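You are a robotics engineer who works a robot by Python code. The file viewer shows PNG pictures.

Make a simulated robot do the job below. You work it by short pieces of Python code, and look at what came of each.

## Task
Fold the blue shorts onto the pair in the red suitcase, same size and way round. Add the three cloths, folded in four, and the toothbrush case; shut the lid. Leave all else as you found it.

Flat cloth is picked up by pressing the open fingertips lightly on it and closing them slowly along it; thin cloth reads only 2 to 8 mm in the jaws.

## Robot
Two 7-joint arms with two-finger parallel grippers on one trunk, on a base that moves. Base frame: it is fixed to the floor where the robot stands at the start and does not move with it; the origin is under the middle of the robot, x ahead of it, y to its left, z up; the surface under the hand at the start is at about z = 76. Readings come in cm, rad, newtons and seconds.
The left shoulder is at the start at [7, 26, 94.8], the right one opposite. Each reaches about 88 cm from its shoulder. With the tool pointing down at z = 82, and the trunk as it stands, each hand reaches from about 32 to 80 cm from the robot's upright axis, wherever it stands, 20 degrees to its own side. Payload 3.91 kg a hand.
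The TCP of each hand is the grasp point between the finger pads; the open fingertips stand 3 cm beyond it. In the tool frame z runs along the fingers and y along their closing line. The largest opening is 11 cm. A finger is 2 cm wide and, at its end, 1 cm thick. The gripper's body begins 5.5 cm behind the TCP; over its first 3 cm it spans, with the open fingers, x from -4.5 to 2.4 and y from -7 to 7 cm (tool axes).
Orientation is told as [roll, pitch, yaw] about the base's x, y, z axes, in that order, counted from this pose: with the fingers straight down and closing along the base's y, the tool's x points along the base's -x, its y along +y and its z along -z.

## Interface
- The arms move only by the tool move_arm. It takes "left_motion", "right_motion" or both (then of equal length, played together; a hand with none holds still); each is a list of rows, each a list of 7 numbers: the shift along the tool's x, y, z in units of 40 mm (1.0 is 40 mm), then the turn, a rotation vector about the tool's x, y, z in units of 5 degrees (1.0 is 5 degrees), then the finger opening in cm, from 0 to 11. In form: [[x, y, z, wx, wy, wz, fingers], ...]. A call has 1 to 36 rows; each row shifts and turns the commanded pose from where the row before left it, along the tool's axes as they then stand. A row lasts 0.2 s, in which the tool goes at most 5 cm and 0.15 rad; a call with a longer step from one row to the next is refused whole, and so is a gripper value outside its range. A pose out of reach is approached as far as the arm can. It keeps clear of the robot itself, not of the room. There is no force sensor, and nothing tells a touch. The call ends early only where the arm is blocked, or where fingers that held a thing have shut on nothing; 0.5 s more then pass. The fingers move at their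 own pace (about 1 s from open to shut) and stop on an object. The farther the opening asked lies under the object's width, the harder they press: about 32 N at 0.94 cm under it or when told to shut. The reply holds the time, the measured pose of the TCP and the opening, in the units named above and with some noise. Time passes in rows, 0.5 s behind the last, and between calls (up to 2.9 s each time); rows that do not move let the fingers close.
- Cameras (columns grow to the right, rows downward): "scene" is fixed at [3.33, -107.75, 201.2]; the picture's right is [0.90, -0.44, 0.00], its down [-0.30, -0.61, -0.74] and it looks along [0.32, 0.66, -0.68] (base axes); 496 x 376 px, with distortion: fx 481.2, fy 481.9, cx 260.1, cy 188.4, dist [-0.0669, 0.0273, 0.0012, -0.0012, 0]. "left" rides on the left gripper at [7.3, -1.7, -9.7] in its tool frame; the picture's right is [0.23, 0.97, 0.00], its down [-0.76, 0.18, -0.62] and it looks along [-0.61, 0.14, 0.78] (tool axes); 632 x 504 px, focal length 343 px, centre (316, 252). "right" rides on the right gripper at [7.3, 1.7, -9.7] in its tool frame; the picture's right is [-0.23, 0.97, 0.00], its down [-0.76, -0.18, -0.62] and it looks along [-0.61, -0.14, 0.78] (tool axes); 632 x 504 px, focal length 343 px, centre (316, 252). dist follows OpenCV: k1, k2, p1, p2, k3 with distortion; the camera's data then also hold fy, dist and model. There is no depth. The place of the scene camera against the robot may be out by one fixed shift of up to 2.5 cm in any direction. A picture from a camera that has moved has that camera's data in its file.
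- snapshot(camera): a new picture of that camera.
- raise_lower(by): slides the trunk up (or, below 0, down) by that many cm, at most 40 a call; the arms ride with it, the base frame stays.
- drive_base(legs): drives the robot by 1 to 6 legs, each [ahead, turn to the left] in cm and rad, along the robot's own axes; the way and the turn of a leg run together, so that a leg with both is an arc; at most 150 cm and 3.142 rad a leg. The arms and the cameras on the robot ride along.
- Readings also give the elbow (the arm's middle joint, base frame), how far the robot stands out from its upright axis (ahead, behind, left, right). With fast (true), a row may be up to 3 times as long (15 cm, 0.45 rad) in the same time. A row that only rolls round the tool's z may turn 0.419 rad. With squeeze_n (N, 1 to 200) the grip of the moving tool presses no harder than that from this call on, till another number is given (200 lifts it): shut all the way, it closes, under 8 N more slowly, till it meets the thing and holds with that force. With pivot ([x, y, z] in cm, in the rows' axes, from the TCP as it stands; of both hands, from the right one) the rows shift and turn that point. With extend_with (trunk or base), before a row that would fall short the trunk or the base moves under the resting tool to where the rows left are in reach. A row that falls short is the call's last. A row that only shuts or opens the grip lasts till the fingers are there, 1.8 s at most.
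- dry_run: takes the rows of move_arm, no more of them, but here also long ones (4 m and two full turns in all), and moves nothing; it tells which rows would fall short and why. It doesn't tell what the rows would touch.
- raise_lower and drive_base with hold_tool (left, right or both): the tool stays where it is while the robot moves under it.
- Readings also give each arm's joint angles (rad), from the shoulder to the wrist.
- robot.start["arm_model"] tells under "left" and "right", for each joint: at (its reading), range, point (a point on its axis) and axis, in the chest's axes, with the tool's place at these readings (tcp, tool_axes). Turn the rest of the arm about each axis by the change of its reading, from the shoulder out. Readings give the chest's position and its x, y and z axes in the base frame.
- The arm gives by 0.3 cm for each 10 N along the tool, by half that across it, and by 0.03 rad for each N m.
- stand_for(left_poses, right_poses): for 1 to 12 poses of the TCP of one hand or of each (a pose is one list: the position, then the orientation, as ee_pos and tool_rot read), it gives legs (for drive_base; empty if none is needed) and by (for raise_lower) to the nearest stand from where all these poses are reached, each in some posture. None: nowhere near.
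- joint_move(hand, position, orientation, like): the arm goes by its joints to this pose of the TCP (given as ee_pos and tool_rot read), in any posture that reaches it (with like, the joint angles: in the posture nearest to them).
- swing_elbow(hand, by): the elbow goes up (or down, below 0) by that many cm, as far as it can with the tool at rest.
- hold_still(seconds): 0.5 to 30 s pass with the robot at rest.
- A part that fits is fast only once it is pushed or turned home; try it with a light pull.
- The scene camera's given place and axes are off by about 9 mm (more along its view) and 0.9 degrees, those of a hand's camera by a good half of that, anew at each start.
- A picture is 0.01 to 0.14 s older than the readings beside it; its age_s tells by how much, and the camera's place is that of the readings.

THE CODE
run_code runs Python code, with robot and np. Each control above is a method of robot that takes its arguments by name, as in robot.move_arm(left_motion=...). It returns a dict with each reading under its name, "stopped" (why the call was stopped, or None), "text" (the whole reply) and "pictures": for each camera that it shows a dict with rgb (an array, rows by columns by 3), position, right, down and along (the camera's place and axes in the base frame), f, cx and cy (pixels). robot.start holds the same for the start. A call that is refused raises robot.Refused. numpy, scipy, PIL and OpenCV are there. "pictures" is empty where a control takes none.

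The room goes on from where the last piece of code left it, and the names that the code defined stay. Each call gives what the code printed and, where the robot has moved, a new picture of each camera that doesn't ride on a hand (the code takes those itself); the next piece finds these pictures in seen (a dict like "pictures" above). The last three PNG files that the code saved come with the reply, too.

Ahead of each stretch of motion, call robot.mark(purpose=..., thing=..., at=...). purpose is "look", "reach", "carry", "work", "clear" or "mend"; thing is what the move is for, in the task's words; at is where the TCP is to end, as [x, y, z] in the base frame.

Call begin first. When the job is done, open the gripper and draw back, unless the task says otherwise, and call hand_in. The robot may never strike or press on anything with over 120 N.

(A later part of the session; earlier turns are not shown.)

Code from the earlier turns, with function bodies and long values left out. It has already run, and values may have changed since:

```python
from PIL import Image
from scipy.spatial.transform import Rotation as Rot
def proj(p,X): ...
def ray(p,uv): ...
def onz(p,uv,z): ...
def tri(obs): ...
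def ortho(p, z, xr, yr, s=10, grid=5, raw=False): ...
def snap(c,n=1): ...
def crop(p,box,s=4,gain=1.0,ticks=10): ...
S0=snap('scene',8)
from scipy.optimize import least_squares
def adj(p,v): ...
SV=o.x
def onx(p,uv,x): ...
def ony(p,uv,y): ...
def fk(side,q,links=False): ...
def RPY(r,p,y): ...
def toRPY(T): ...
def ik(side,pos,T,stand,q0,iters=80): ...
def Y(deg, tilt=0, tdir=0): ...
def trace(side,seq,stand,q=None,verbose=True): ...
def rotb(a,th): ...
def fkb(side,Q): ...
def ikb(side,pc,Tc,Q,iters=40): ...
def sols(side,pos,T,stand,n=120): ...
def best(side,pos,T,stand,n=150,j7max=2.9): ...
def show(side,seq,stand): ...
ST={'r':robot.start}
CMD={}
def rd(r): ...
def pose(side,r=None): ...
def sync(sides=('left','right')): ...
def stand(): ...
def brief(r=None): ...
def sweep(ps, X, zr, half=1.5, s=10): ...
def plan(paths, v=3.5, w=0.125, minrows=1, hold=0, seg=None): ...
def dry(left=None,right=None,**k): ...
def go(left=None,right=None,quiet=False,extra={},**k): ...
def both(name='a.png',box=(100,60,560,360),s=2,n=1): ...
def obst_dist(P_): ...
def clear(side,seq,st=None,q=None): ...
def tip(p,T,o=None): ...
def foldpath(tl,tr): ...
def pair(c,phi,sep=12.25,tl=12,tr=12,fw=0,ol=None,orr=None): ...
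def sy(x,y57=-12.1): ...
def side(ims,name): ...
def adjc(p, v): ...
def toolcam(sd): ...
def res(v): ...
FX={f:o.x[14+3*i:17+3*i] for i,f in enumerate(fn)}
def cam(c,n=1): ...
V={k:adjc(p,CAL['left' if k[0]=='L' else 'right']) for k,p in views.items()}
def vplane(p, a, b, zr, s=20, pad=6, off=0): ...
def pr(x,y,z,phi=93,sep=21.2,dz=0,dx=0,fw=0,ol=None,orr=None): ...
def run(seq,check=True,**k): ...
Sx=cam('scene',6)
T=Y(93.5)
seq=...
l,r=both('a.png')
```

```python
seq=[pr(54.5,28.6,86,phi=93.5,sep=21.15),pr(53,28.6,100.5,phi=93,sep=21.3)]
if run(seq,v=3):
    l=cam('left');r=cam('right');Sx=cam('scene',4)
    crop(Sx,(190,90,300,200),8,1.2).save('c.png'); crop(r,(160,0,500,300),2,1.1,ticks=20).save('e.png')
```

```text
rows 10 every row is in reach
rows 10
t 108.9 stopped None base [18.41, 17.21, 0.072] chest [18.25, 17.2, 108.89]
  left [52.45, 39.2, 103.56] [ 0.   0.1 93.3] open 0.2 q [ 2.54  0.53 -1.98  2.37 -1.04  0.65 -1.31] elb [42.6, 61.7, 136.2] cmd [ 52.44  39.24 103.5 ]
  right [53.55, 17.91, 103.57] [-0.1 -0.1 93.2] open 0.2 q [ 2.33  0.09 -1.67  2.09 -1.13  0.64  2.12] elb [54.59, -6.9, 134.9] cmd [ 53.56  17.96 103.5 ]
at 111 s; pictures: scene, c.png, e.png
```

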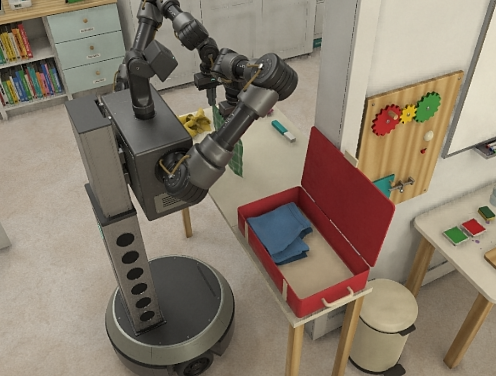

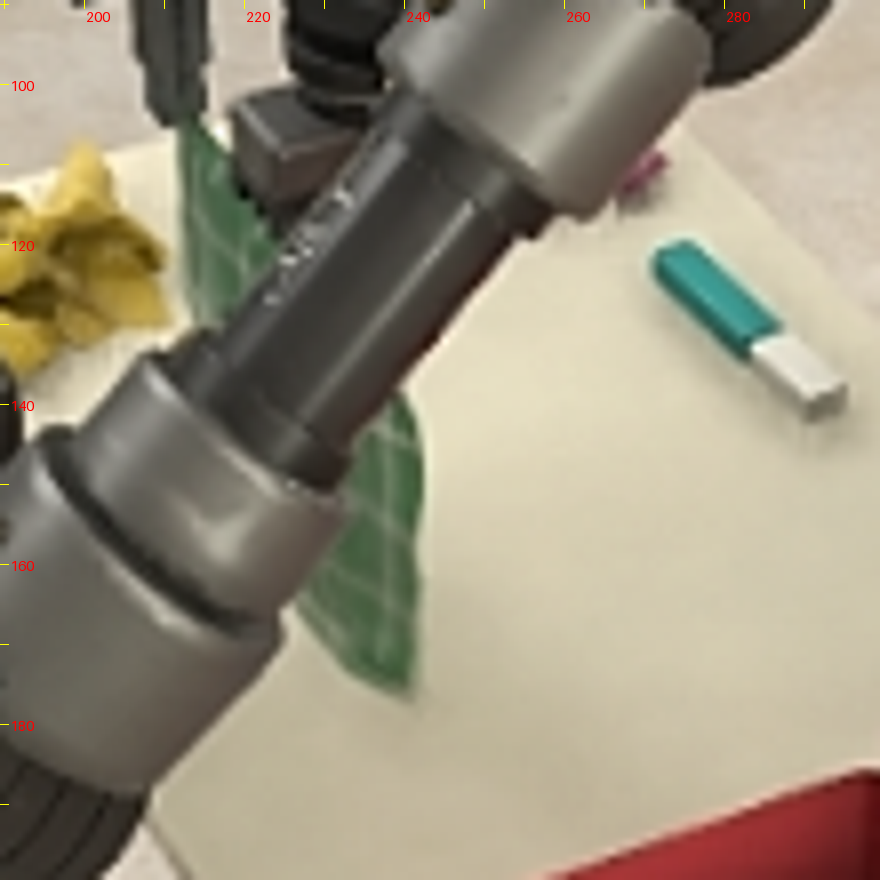

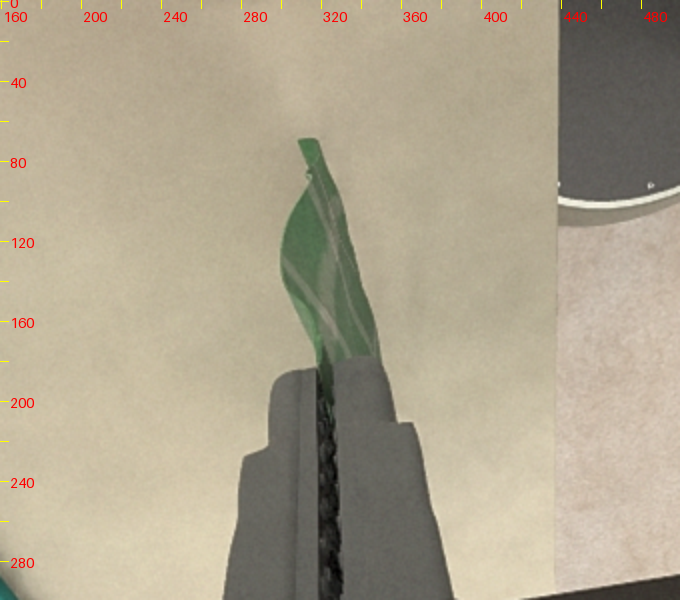

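```python
robot.mark(purpose='work',thing='green cloth',at=[69,28.6,88.3])
seq=[pr(54,28.6,98.7,sep=21.3,phi=92),pr(57,28.6,96.3,sep=21.3,phi=92),pr(62,28.8,92,sep=21.3,phi=92),pr(69,29,85.3,sep=21.3,phi=92)]
if run(seq,v=[1.6,1.6,1.9,1.9]):
    l=cam('left');r=cam('right')
    side([ortho(l,76.2,(48,74),(28,46),s=28),ortho(r,76.2,(48,74),(10,36),s=28)],'d.png'); crop(r,(200,0,632,360),2,1.1,ticks=20).save('c.png')
```

```text
rows 14 every row is in reach
rows 14
t 114.2 stopped None base [18.41, 17.21, 0.072] chest [18.22, 17.18, 108.79]
  left [68.68, 39.61, 88.38] [-0.1  0.  92.3] open 0.2 q [ 2.09  0.36 -2.22  1.85 -1.02  0.34 -1.74] elb [55.0, 56.9, 125.1] cmd [68.63 39.64 88.3 ]
  right [69.3, 18.27, 88.24] [ 0.  -0.1 92.2] open 0.2 q [ 2.    0.   -2.04  1.63 -1.08  0.4   1.66] elb [61.8, -3.4, 123.2] cmd [69.37 18.36 88.3 ]
at 114 s; pictures: scene, d.png, c.png
```

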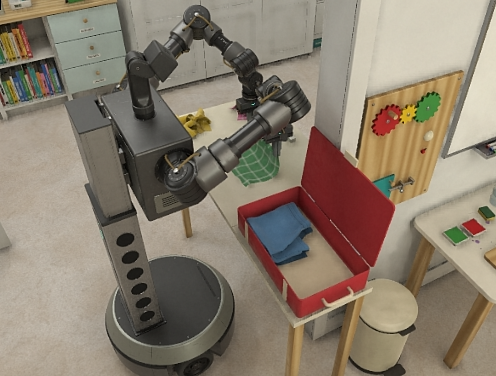

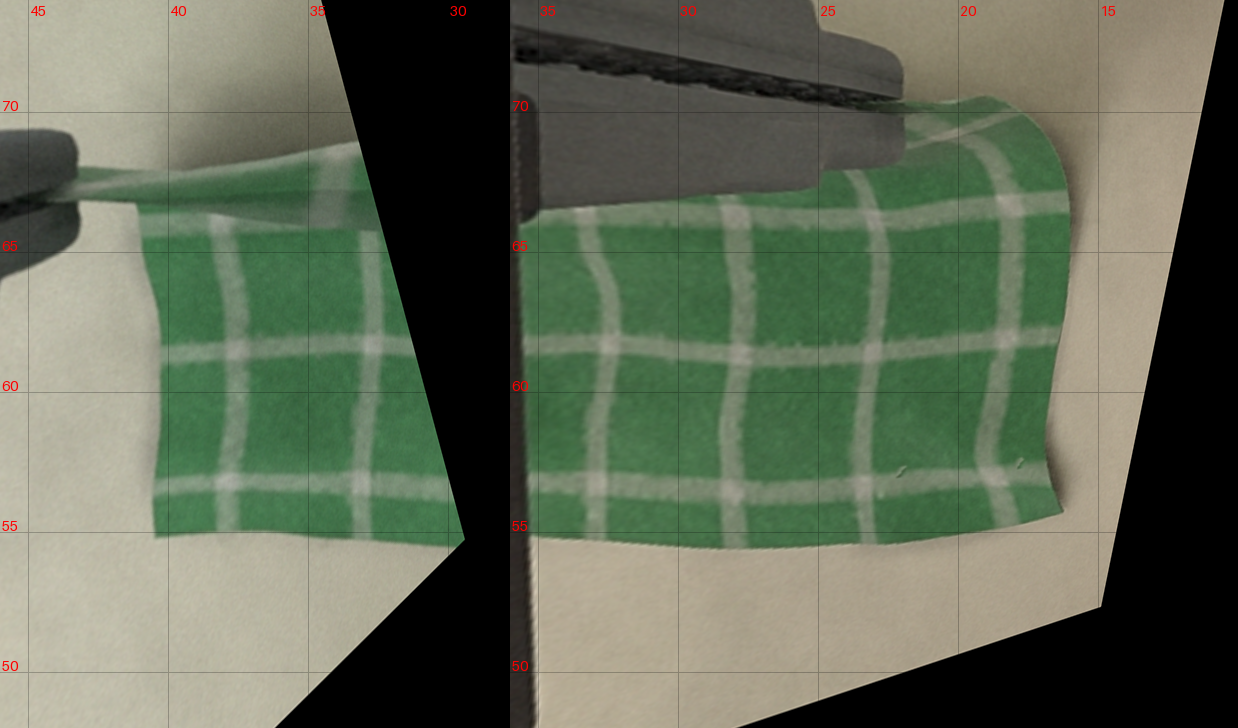

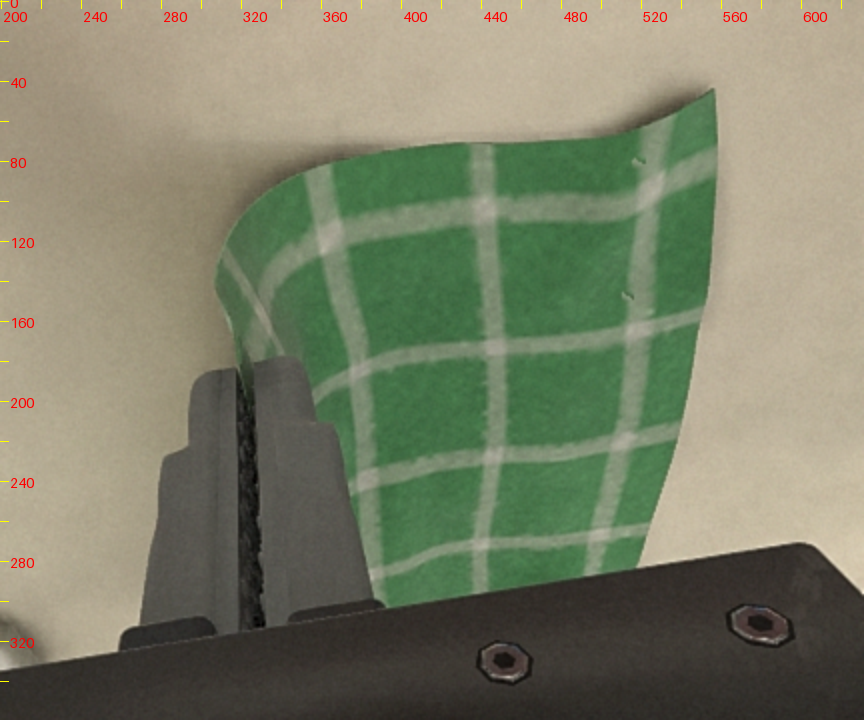

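```python
robot.mark(purpose='work',thing='green cloth',at=[57,28.4,81.7])
seq=[pr(64,28.7,84,sep=21.3,phi=91),pr(59.5,28.5,81,sep=21.3,phi=90.5,fw=-4),pr(57,28.4,78.7,sep=21.3,phi=90.5,fw=-7)]
if run(seq,v=1.7,quiet=True):
    l=cam('left');r=cam('right')
    side([crop(l,(140,0,560,330),2,1.1,ticks=20),crop(r,(140,0,560,330),2,1.1,ticks=20)],'d.png')
```

```text
rows 10 every row is in reach
at 117 s; pictures: scene, d.png
```

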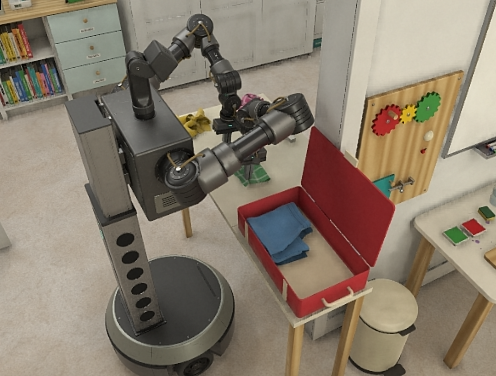

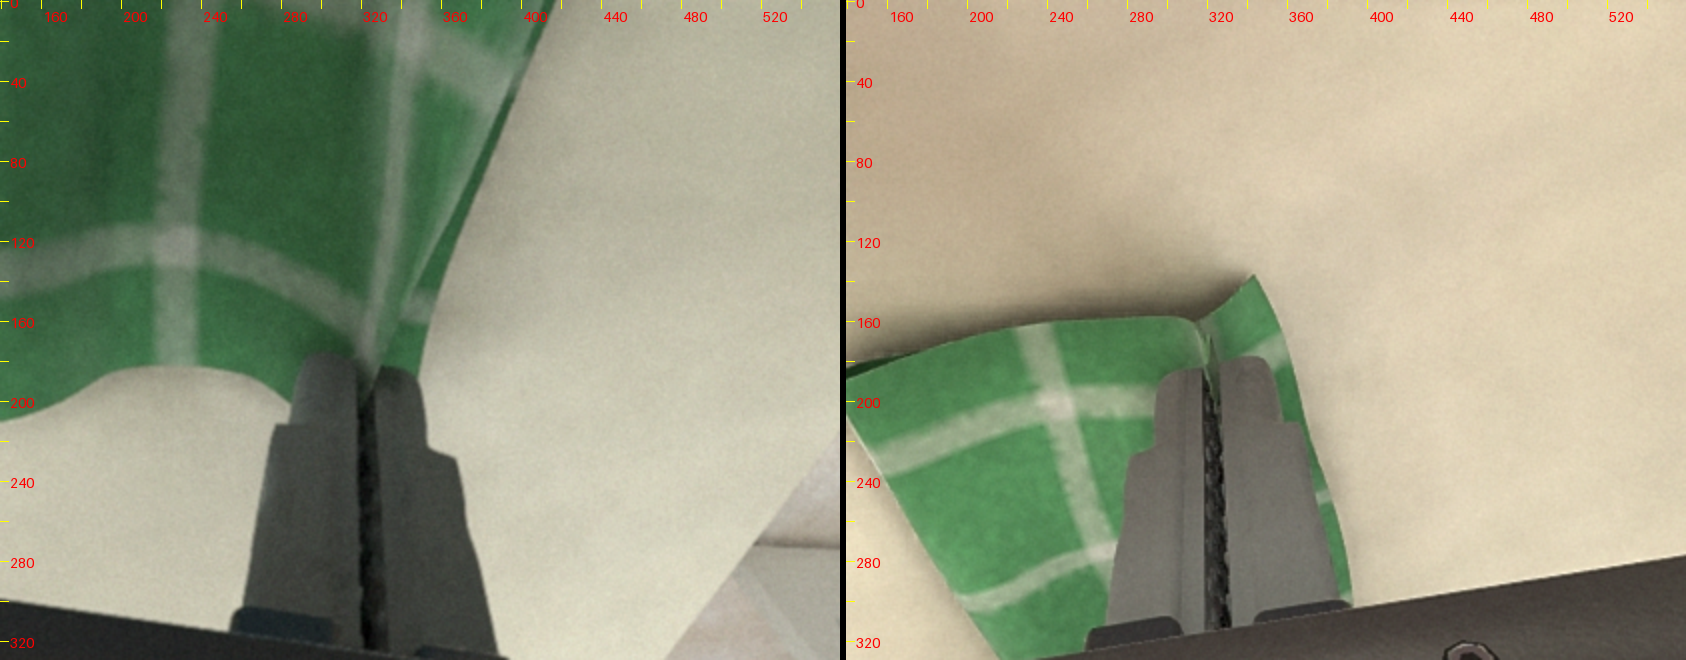

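```python
robot.mark(purpose='clear',thing='green cloth',at=[60,28.4,92])
go([(None,None,5)],[(None,None,5)],quiet=True)
robot.mark(purpose='reach',thing='green cloth',at=[60.5,28.4,79.2])
run([(tip((56.5,41,84),Y(97),5),tip((57.5,19,84),Y(100),5)),(tip((53,52,98),Y(130),4),tip((61.5,27.5,90),Y(180),5))],v=3.5,w=0.14)
l=cam('left');r=cam('right',2)
ortho(r,76.4,(48,74),(10,46),s=28).save('d.png')
```

```text
rows 13 every row is in reach
rows 13
t 120.9 stopped None base [18.41, 17.21, 0.072] chest [18.22, 17.18, 108.74]
  left [52.9, 51.98, 101.06] [ -0.1   0.3 130. ] open 4.03 q [ 2.59  0.84 -2.19  2.37 -1.25  0.58 -1.1 ] elb [37.4, 71.1, 130.9] cmd [ 53.  52. 101.]
  right [61.46, 27.47, 93.0] [   0.     0.  -179.7] open 4.95 q [ 2.2  -0.22 -2.01  1.66 -0.92  0.55  0.42] elb [56.4, 4.8, 128.9] cmd [61.5 27.5 93. ]
at 121 s; pictures: scene, d.png
```

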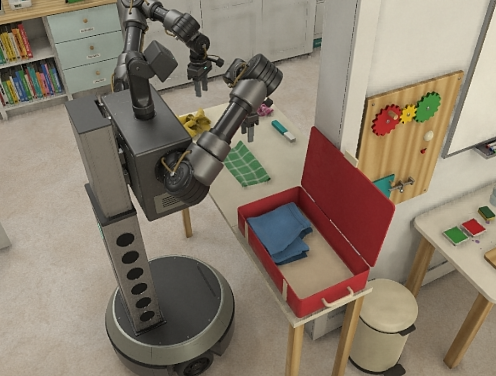

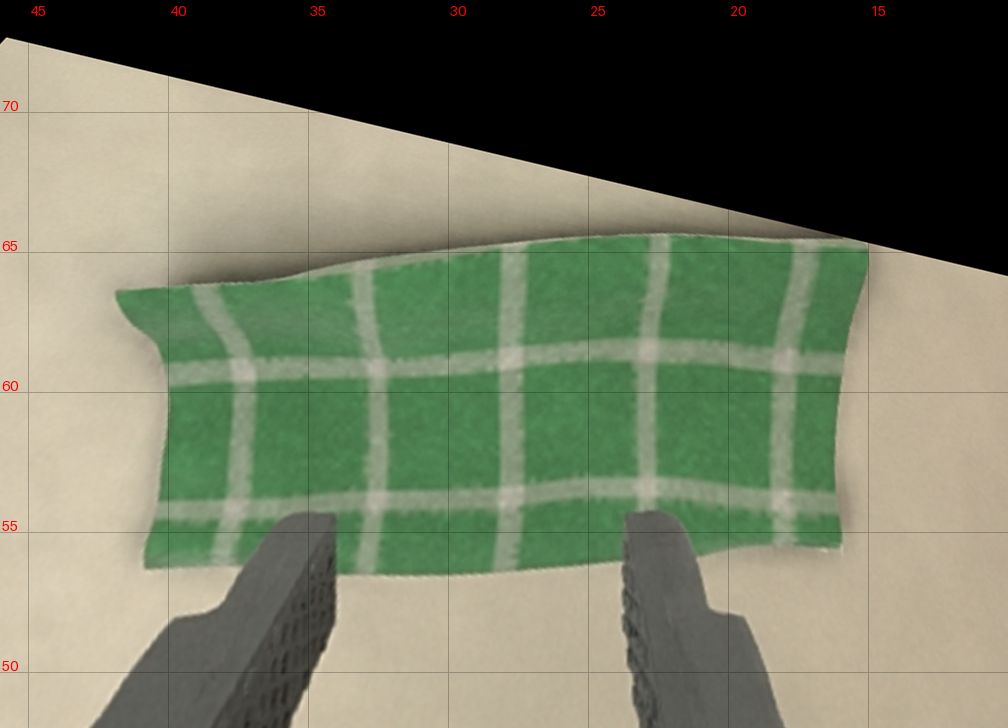

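```python
T=Y(182)
go(right=[tip((59.9,28.2,81),T,5.2),tip((59.8,28.2,75.9),T,5.2)],v=[3,1.5],hold=1,quiet=True)
print(ST['r']['right_ee_pos'])
go(right=[(None,None,0)],seg=[7],hold=2)
r=cam('right'); crop(r,(60,0,600,360),2,1.1,ticks=20).save('a.png')
```

```text
[59.77, 28.12, 79.16]
rows 10
t 131.6 stopped None base [18.41, 17.21, 0.072] chest [18.17, 17.17, 108.81]
  left [52.86, 51.95, 101.08] [ -0.1   0.3 129.9] open 4.03 q [ 2.59  0.84 -2.19  2.37 -1.25  0.57 -1.1 ] elb [37.4, 71.1, 130.9] cmd [ 53.  52. 101.]
  right [59.77, 28.16, 79.17] [  -0.2    0.3 -178.1] open 0.53 q [ 1.86 -0.29 -2.07  1.64 -0.97  0.24  0.4 ] elb [60.4, 7.4, 117.7] cmd [59.8 28.2 78.9]
at 132 s; pictures: scene, a.png
```

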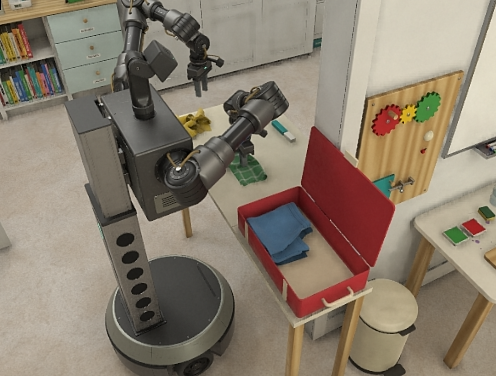

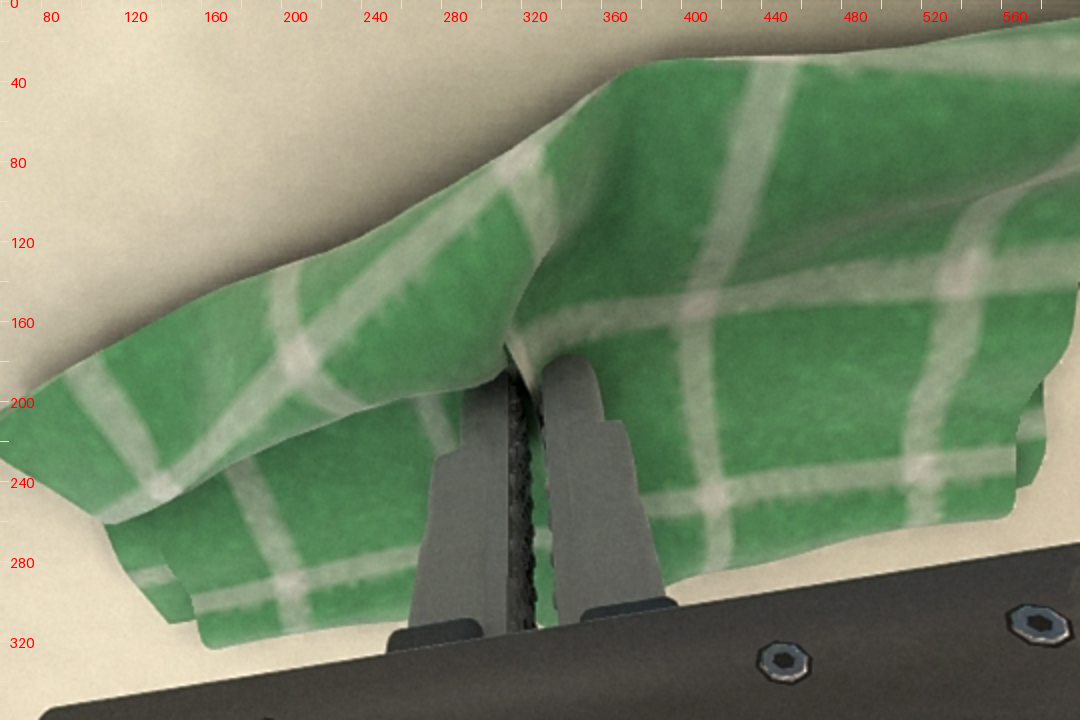

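```python
robot.mark(purpose='carry',thing='green cloth',at=[60,-32,95])
go(right=[tip((59.8,28,86),Y(180)),tip((58,16,99),Y(135))],v=[2.2,3],w=0.12)
r=cam('right'); crop(r,(60,0,600,360),2,1.1,ticks=20).save('a.png')
Sx=cam('scene',4); crop(Sx,(210,100,320,200),9,1.2).save('c.png')
```

```text
rows 13
t 134.7 stopped None base [18.41, 17.21, 0.072] chest [18.24, 17.21, 108.87]
  left [52.93, 51.97, 101.06] [ -0.1   0.3 129.9] open 4.03 q [ 2.58  0.84 -2.19  2.37 -1.25  0.57 -1.1 ] elb [37.4, 71.1, 131.0] cmd [ 53.  52. 101.]
  right [57.99, 15.92, 102.07] [ -0.1   0.  135.2] open 0.17 q [ 2.26  0.14 -1.72  2.02 -1.2   0.59  1.22] elb [56.5, -8.7, 132.7] cmd [ 58.  16. 102.]
at 137 s; pictures: scene, a.png, c.png
```

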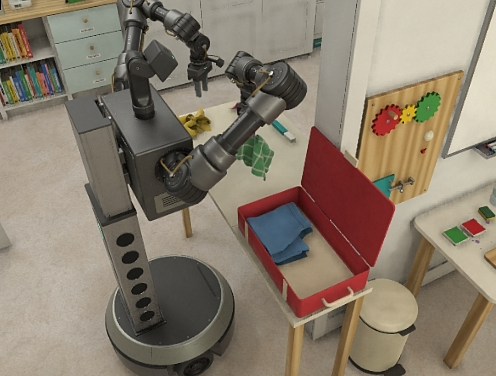

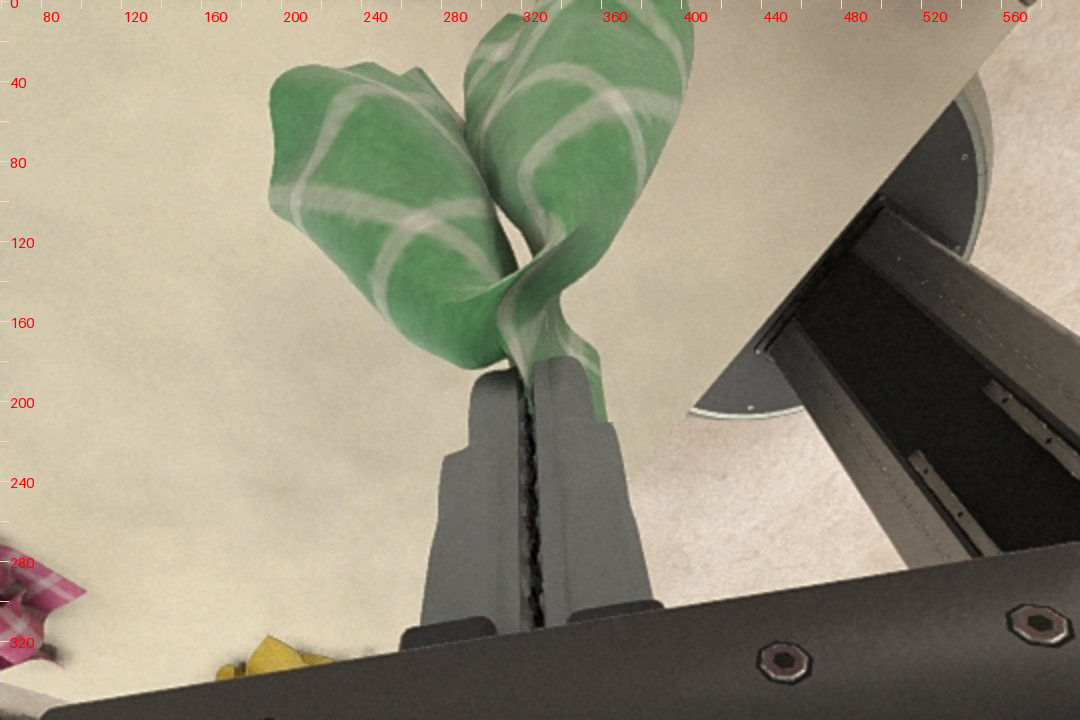

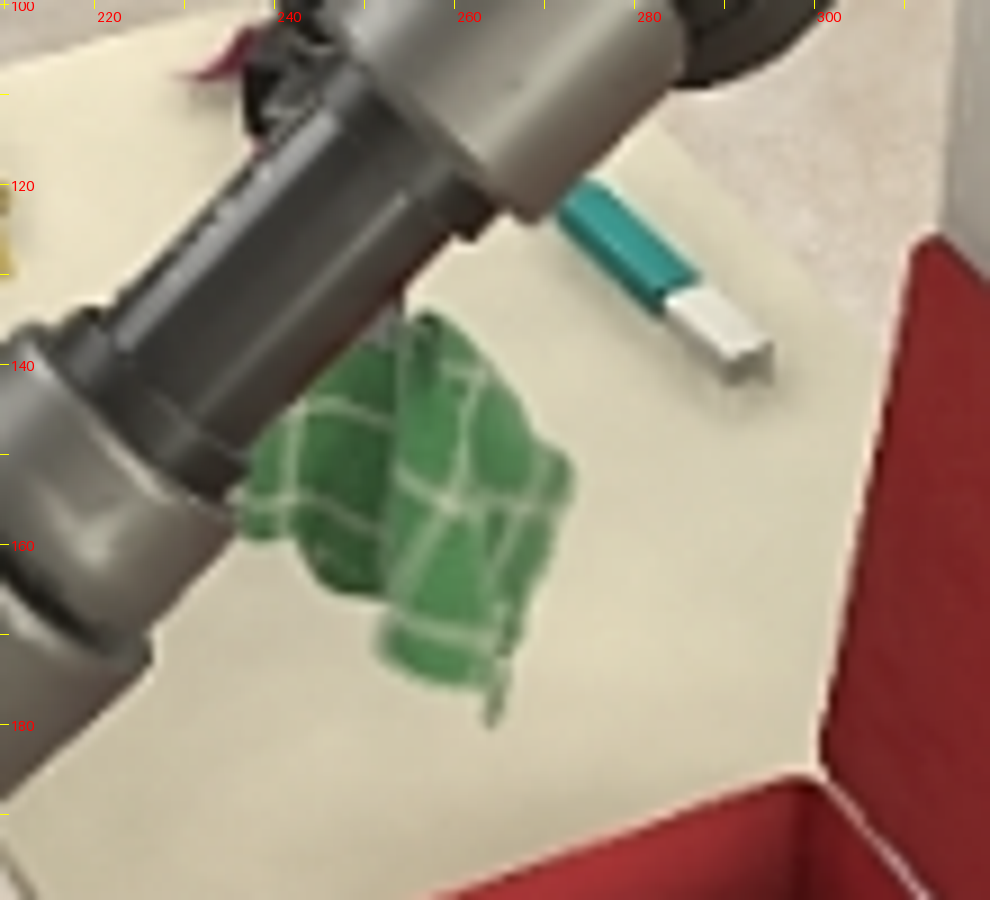

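```python
def pair2(c,phi,sep,tl,tr,fw=0,ol=None,orr=None,lo=True):
    a,b=pair(c,phi,sep,tl,tr,fw,ol,orr)
    if lo: a=(a[0],a[1]@Rot.from_euler('z',np.pi).as_matrix(),a[2])
    return a,b
def show2(seq,st):
    for a,b in seq:
        s=''
        for sd,x in (('left',a),('right',b)):
            bb=best(sd,x[0],x[1],st,n=120,j7max=3.0)
            if bb is None: s+=f' {sd[0]} {x[0].round(0)} --'
            else:
                pts=bb[2]; cl=min(obst_dist(np.linspace(pts[i],pts[i+1],8)).min() for i in (2,3,4,5))
                s+=f' {sd[0]} {x[0].round(0)} m{bb[1]:.2f} j7 {bb[0][6]:.1f} cl{cl:.0f}'
        print(s)
for st in [(12,5,0.42,109),(10,5,0.5,109)]:
    print(st)
    show2([pair2((x,27,z),88,21.3,0,0) for x,z in [(50,100),(66,85),(54,79)]]+[pair2((57,27,z),178,7,19,19) for z in (76,92)],st)
for st in [(12,5,-0.55,109),(10,5,-0.55,109)]:
    print(st)
    show2([pair2((x,-32,z),92,7,19,19,fw) for x,z,fw in [(56,100,0),(65,87,25),(57,83,18),(51,79,3)]],st)
```

```text
(12, 5, 0.42, 109)
 l [ 50.  38. 103.] m0.34 j7 1.1 cl42 r [ 50.  16. 103.] m0.44 j7 2.5 cl20
 l [66. 38. 88.] m0.33 j7 0.7 cl34 r [66. 16. 88.] m0.37 j7 1.9 cl8
 l [54. 38. 82.] m0.40 j7 1.0 cl40 r [54. 16. 82.] m0.42 j7 2.3 cl9
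 l [53. 27. 79.] m0.36 j7 3.0 cl34 r [61. 27. 79.] m0.31 j7 0.1 cl11
 l [53. 27. 95.] -- r [61. 27. 95.] m0.32 j7 0.2 cl13
(10, 5, 0.5, 109)
 l [ 50.  38. 103.] m0.37 j7 1.0 cl42 r [ 50.  16. 103.] m0.41 j7 2.4 cl19
 l [66. 38. 88.] m0.11 j7 0.6 cl32 r [66. 16. 88.] m0.37 j7 1.9 cl8
 l [54. 38. 82.] m0.31 j7 0.9 cl39 r [54. 16. 82.] m0.36 j7 2.3 cl8
 l [53. 27. 79.] m0.42 j7 2.9 cl34 r [61. 27. 79.] m0.43 j7 0.2 cl10
 l [53. 27. 95.] m0.45 j7 3.0 cl35 r [61. 27. 95.] m0.36 j7 0.2 cl13
(12, 5, -0.55, 109)
 l [ 56. -28. 103.] m0.44 j7 2.2 cl14 r [ 56. -36. 103.] m0.32 j7 0.5 cl17
 l [ 64. -28.  90.] m0.35 j7 2.1 cl12 r [ 64. -37.  90.] m0.59 j7 0.4 cl13
 l [ 56. -28.  86.] m0.31 j7 2.3 cl12 r [ 56. -37.  86.] m0.57 j7 0.5 cl19
 l [ 51. -28.  82.] m0.36 j7 2.3 cl10 r [ 51. -36.  82.] m0.48 j7 0.6 cl20
(10, 5, -0.55, 109)
 l [ 56. -28. 103.] m0.45 j7 2.2 cl15 r [ 56. -36. 103.] m0.25 j7 0.4 cl17
 l [ 64. -28.  90.] m0.38 j7 2.1 cl13 r [ 64. -37.  90.] m0.65 j7 0.5 cl13
 l [ 56. -28.  86.] m0.34 j7 2.2 cl13 r [ 56. -37.  86.] m0.62 j7 0.5 cl19
 l [ 51. -28.  82.] m0.39 j7 2.2 cl11 r [ 51. -36.  82.] m0.45 j7 0.6 cl20
at 137 s; pictures: none, as the robot has not moved
```

```python
robot.mark(purpose='mend',thing='green cloth',at=[52,24,81])
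Rp=[tip((69,23,100),Y(175)),tip((67.5,23,94.5),Y(178)),tip((60,23.5,86),Y(178)),tip((52,24,79),Y(178))]
clear('right',[(p,T) for p,T,o in Rp])
d=dry(None,Rp,v=[3.5,2,2.2,2.2])
if 'every row' in d['text']:
    go(right=Rp,v=[3.5,2,2.2,2.2])
    r=cam('right'); crop(r,(60,0,600,360),2,1.1,ticks=20).save('a.png')
    Sx=cam('scene',4); crop(Sx,(200,120,310,210),9,1.2).save('c.png')
```

```text
r [ 69.  23. 103.] err 0.0 [ 2.28 -0.12 -2.03  1.41 -1.14  0.78  0.14] elb [ 55.   1. 132.] clear [15.7, 14.6, 21.5]
r [67.5 23.  97.5] err 0.0 [ 2.19 -0.1  -1.99  1.54 -1.1   0.63  0.2 ] elb [ 58.   0. 129.] clear [13.4, 12.8, 21.7]
r [60.  23.5 89. ] err 0.0 [ 2.03 -0.11 -1.91  1.83 -1.07  0.35  0.48] elb [ 60.   1. 125.] clear [10.8, 10.8, 24.6]
r [52. 24. 82.] err 0.0 [ 1.89 -0.21 -1.91  2.01 -1.07  0.12  0.73] elb [ 61.   5. 119.] clear [10.6, 10.6, 29.4]
rows 20 every row is in reach
rows 20
t 141.0 stopped None base [18.41, 17.21, 0.072] chest [18.24, 17.18, 108.8]
  left [52.95, 51.94, 101.01] [ -0.1   0.3 129.9] open 4.03 q [ 2.58  0.84 -2.19  2.37 -1.25  0.57 -1.1 ] elb [37.4, 71.1, 130.9] cmd [ 53.  52. 101.]
  right [51.88, 23.92, 82.0] [ -0.1  -0.1 178.1] open 0.17 q [ 1.93 -0.23 -1.95  2.02 -1.    0.13  0.74] elb [60.39, 5.3, 120.6] cmd [52. 24. 82.]
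at 141 s; pictures: scene, a.png, c.png
```

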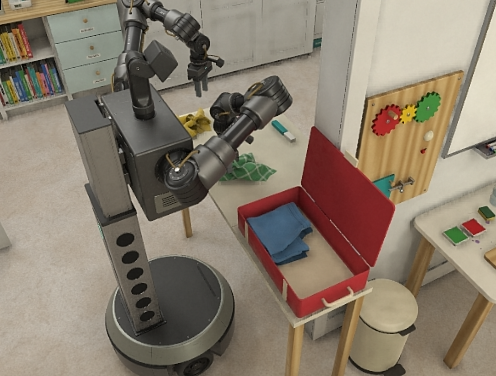

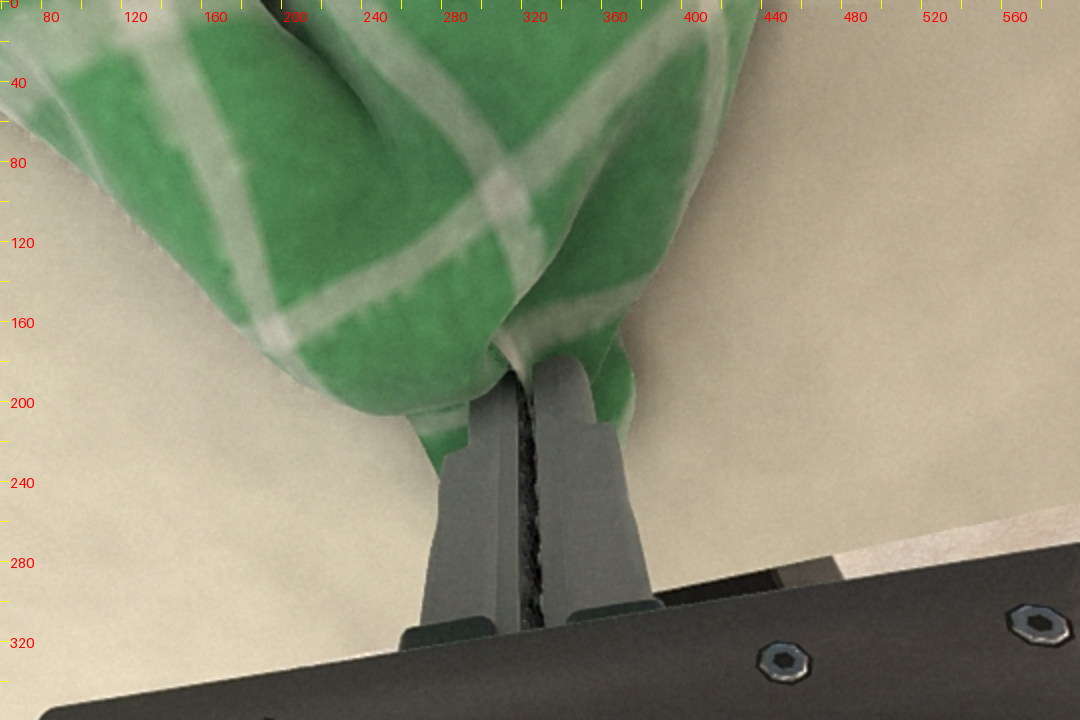

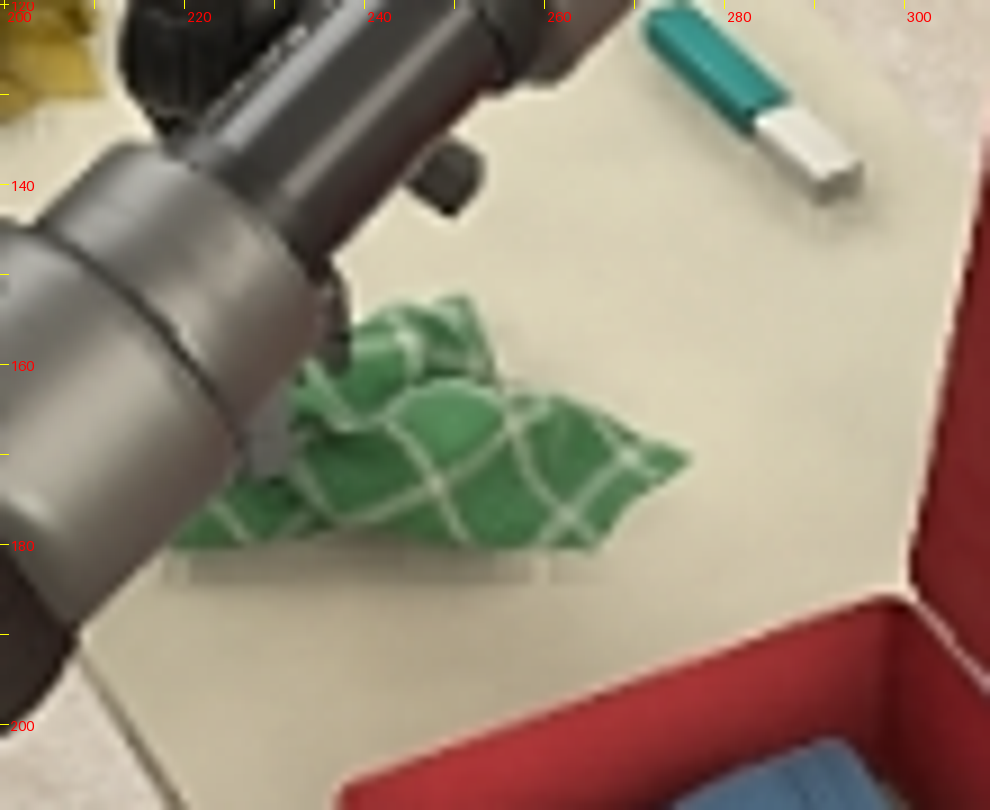

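```python
go(right=[tip((52,24,79.5),Y(178),4),tip((56,23.5,88),Y(178),5),tip((67,22,97),Y(178),7)],v=3.5,seg=[2,0,0])
r=cam('right',2); RG2=r
ortho(r,76.5,(42,78),(4,44),s=26).save('d.png')
```

```text
rows 10
t 143.9 stopped None base [18.41, 17.21, 0.072] chest [18.24, 17.18, 108.83]
  left [52.95, 51.94, 101.01] [ -0.1   0.3 129.9] open 4.03 q [ 2.58  0.84 -2.19  2.37 -1.25  0.57 -1.1 ] elb [37.5, 71.1, 130.9] cmd [ 53.  52. 101.]
  right [66.94, 21.88, 100.01] [ -0.2  -0.2 178.2] open 6.95 q [ 2.24 -0.07 -1.98  1.57 -1.1   0.68  0.19] elb [56.7, -0.9, 131.3] cmd [ 67.  22. 100.]
at 144 s; pictures: scene, d.png
```

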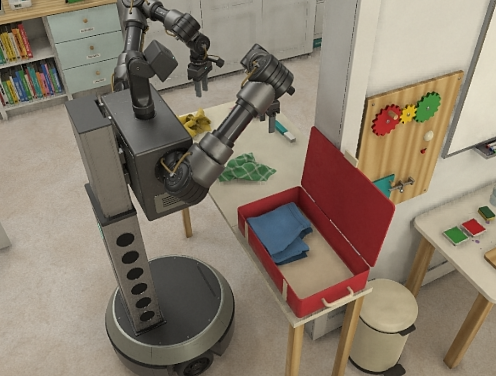

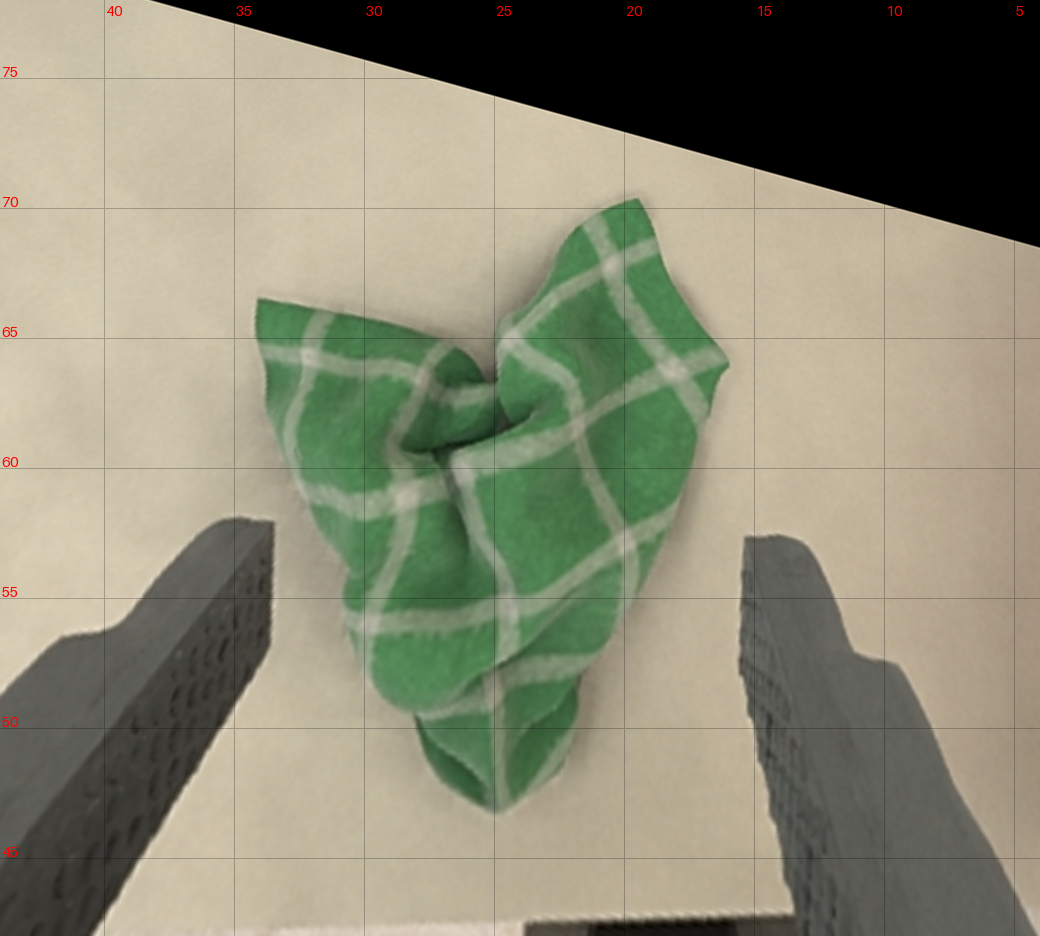

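```python
robot.mark(purpose='reach',thing='green cloth',at=[67,26.5,79])
r=rd(robot.drive_base(legs=[[0,0.96],[-14,0],[0,-0.56]])); sync(); brief()
r=cam('right',2); l=cam('left',2); Sx=cam('scene',4)
for X in [(66.6,34.1,76.5),(70.4,19.4,76.5)]: print(proj(r,np.array(X)),proj(l,np.array(X)),proj(Sx,np.array(X)))
crop(r,(0,0,632,360),2,1.1,ticks=20).save('a.png'); crop(Sx,(210,135,290,195),12,1.2).save('c.png')
```

```text
t 149.5 stopped None base [11.1, 5.1, 0.462] chest [10.97, 5.13, 108.84]
  left [29.54, 50.61, 101.03] [ -0.1   0.  152.8] open 4.03 q [ 2.58  0.84 -2.19  2.37 -1.25  0.57 -1.09] elb [7.9, 62.3, 130.9] cmd [ 29.54  50.61 101.03]
  right [54.04, 28.31, 99.96] [  -0.2   -0.1 -159.1] open 6.95 q [ 2.24 -0.07 -1.98  1.57 -1.1   0.67  0.19] elb [53.4, 3.4, 131.3] cmd [54.04 28.31 99.96]
[ 261.79 -128.4 ] [  694.18 -2355.8 ] [253.64 151.83]
[ 498.2  -173.88] [  4675.01 -11187.2 ] [278.2  170.71]
at 150 s; pictures: scene, a.png, c.png
```

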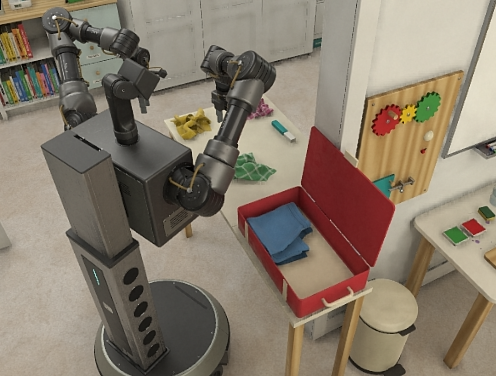

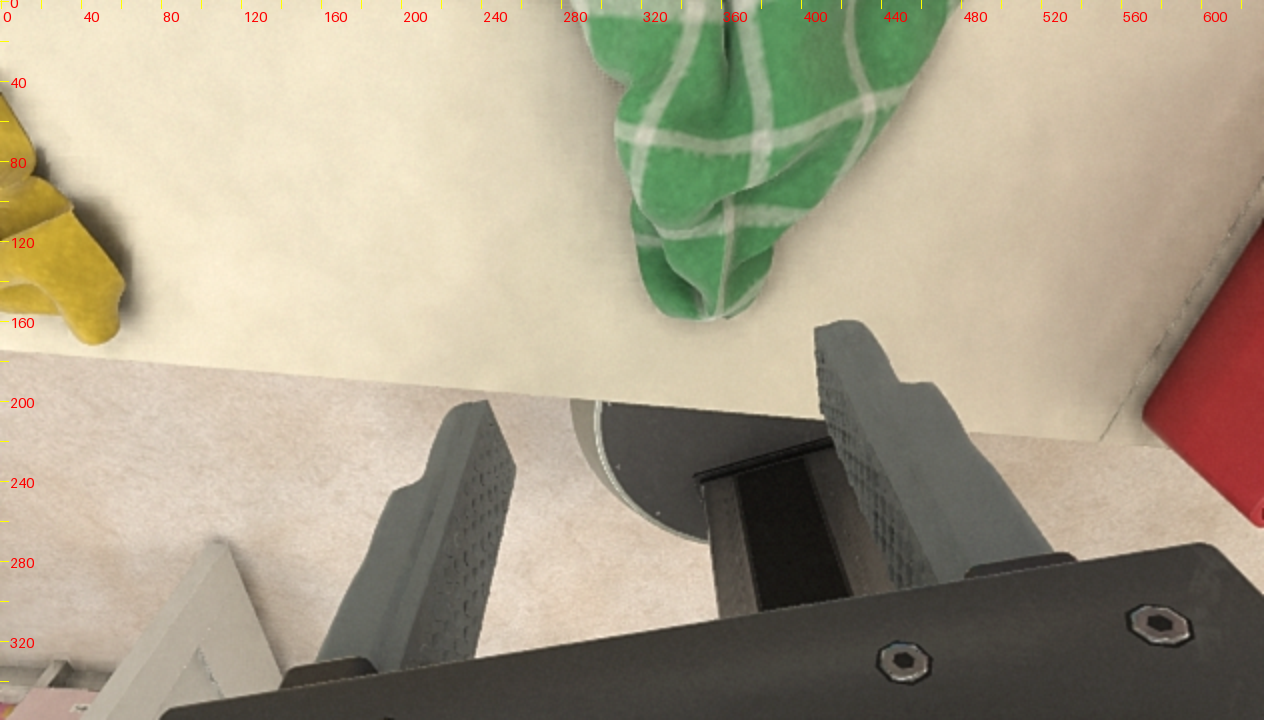

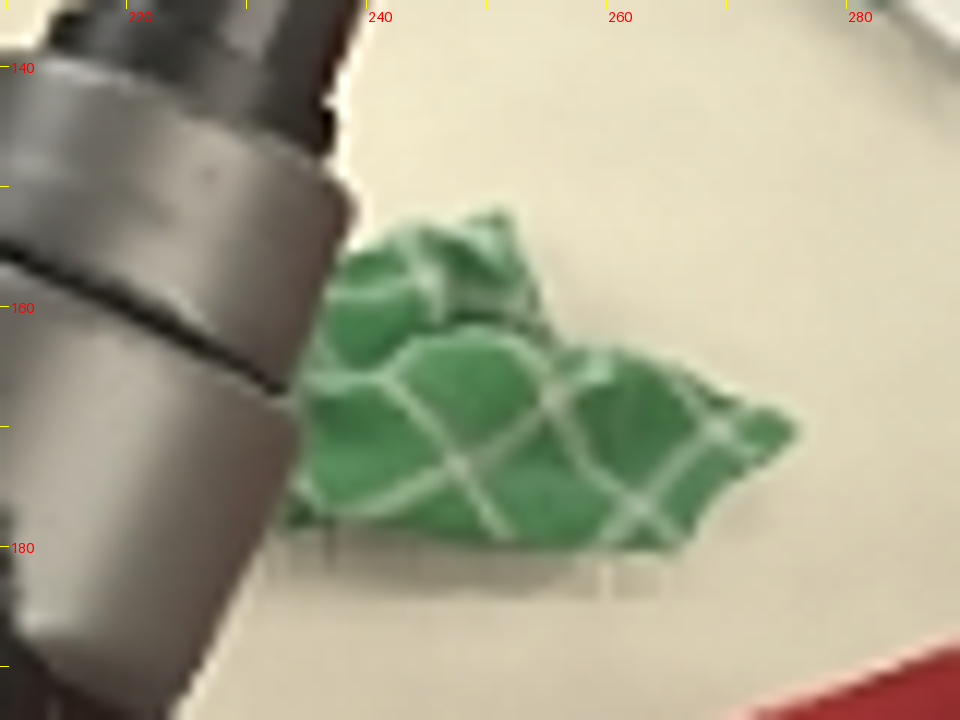

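```python
corr=[(FX['crotch'],(272.8,179)),(FX['tableNL'],(164.3,119)),(FX['seam'],(231.5,226)),(FX['greenA'],(218.7,149)),(FX['pinkNR'],(236.6,119.3)),(FX['yellowFR'],(210.4,130.4)),(onz(V['R0'],(103,282),76.6),(306.5,256)),(FX['refW'] if 'refW' in FX else onz(V['R0'],(194,312),77),(312.3,230.5)),(onz(V['L0'],(377,62),0),(189,237)),(np.array([45.14,6.82-6.3,94.1]),(234.6,184.0)),(np.array([45.14,6.82+5.8,94.1]),(221,163)),(np.array([66.6,10.6,106.]),(282,122.3))]
def res(v):
    q=adj(S0,v); return np.concatenate([proj(q,X)-uv for X,uv in corr]+[v[:3]/2.0,v[3:]/0.016])
o=least_squares(res,SV,loss='soft_l1'); SV=o.x; print(SV*[1,1,1,57,57,57],o.fun)
TL=Y(278,8,-82); TR=Y(109,8,109)
seq=[(tip((63.5,35,84),TL,3.6),tip((68.8,20,84),TR,3.6)),(tip((65.1,32.35,75.95),TL,3.6),tip((68.7,20.45,75.95),TR,3.6))]
clear('right',[(b[0],b[1]) for a,b in seq])
print(np.degrees(Rot.from_matrix(TL@CMD['left'][1].T).as_rotvec()))
if run(seq,v=[4,1.7],w=0.14,hold=1):
    l,r=both('a.png')
```

```text
[-1.26 -0.73 -1.19 -0.16 -0.04  0.39] [ 1.56  0.38 -0.74  0.78 -0.29 -0.25  0.1   0.13  0.23  0.59  0.91 -0.42  0.2   0.07  0.31  0.02 -0.42 -2.41  0.05  0.23 -0.25 -0.08 -2.2  -0.3  -0.63 -0.36
 -0.6  -0.18 -0.05  0.42]
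r [68.9 19.6 87. ] err 0.0 [ 1.86  0.3  -1.96  1.51 -1.14  0.33  1.37] elb [ 65.  -7. 118.] clear [6.8, 5.4, 14.7]
r [68.8 20.1 78.9] err 0.0 [ 1.71  0.28 -1.99  1.45 -1.07  0.21  1.33] elb [ 65.  -6. 113.] clear [5.9, 4.5, 15.1]
[ -5.82   7.94 124.96]
rows 22 every row is in reach
rows 23
t 154.3 stopped None base [11.1, 5.1, 0.463] chest [10.8, 5.09, 108.79]
  left [65.0, 32.84, 79.27] [  0.2  -7.9 -82. ] open 3.6 q [ 1.68 -0.09 -2.02  0.99 -1.13  0.43  0.83] elb [41.7, 42.81, 111.4] cmd [65.04 32.76 78.92]
  right [68.76, 20.06, 79.25] [ -0.1  -7.8 109.1] open 3.55 q [ 1.73  0.28 -2.01  1.46 -1.06  0.22  1.34] elb [65.3, -5.4, 113.3] cmd [68.84 20.06 78.92]
at 154 s; pictures: scene, a.png
```

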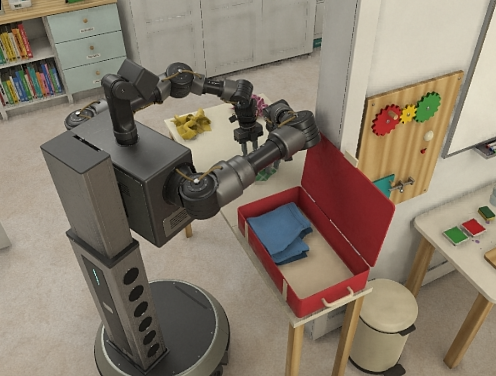

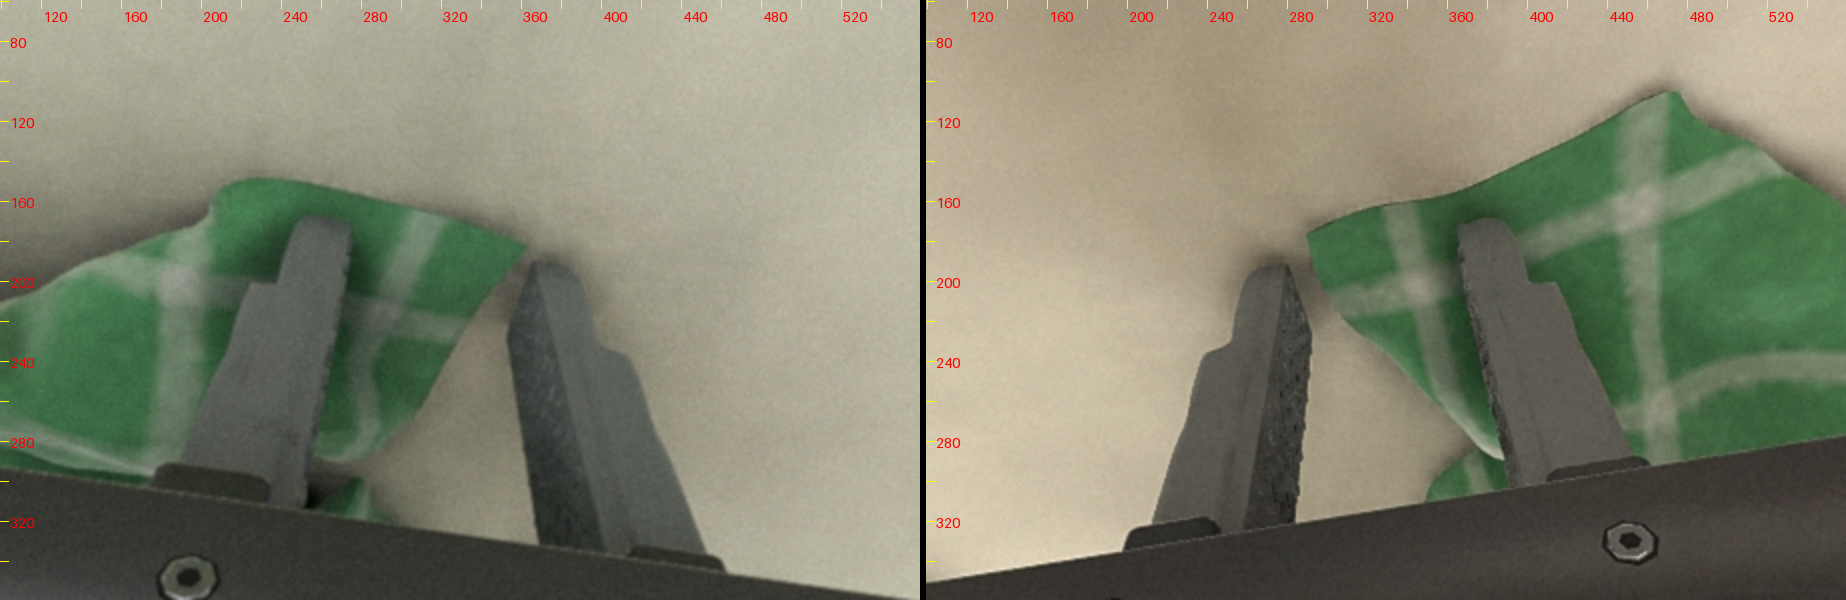

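```python
Sx=cam('scene',8)
side([crop(S0,(270,100,410,330),5,1.2),crop(Sx,(270,100,410,330),5,1.2)],'a.png')
dd=np.abs(Sx['rgb'].astype(int)-S0['rgb']).sum(2)
Image.fromarray(np.clip(dd*3,0,255).astype(np.uint8)).crop((200,80,420,340)).resize((880,1040)).save('b.png')
```

```text
at 154 s; pictures: a.png, b.png
```

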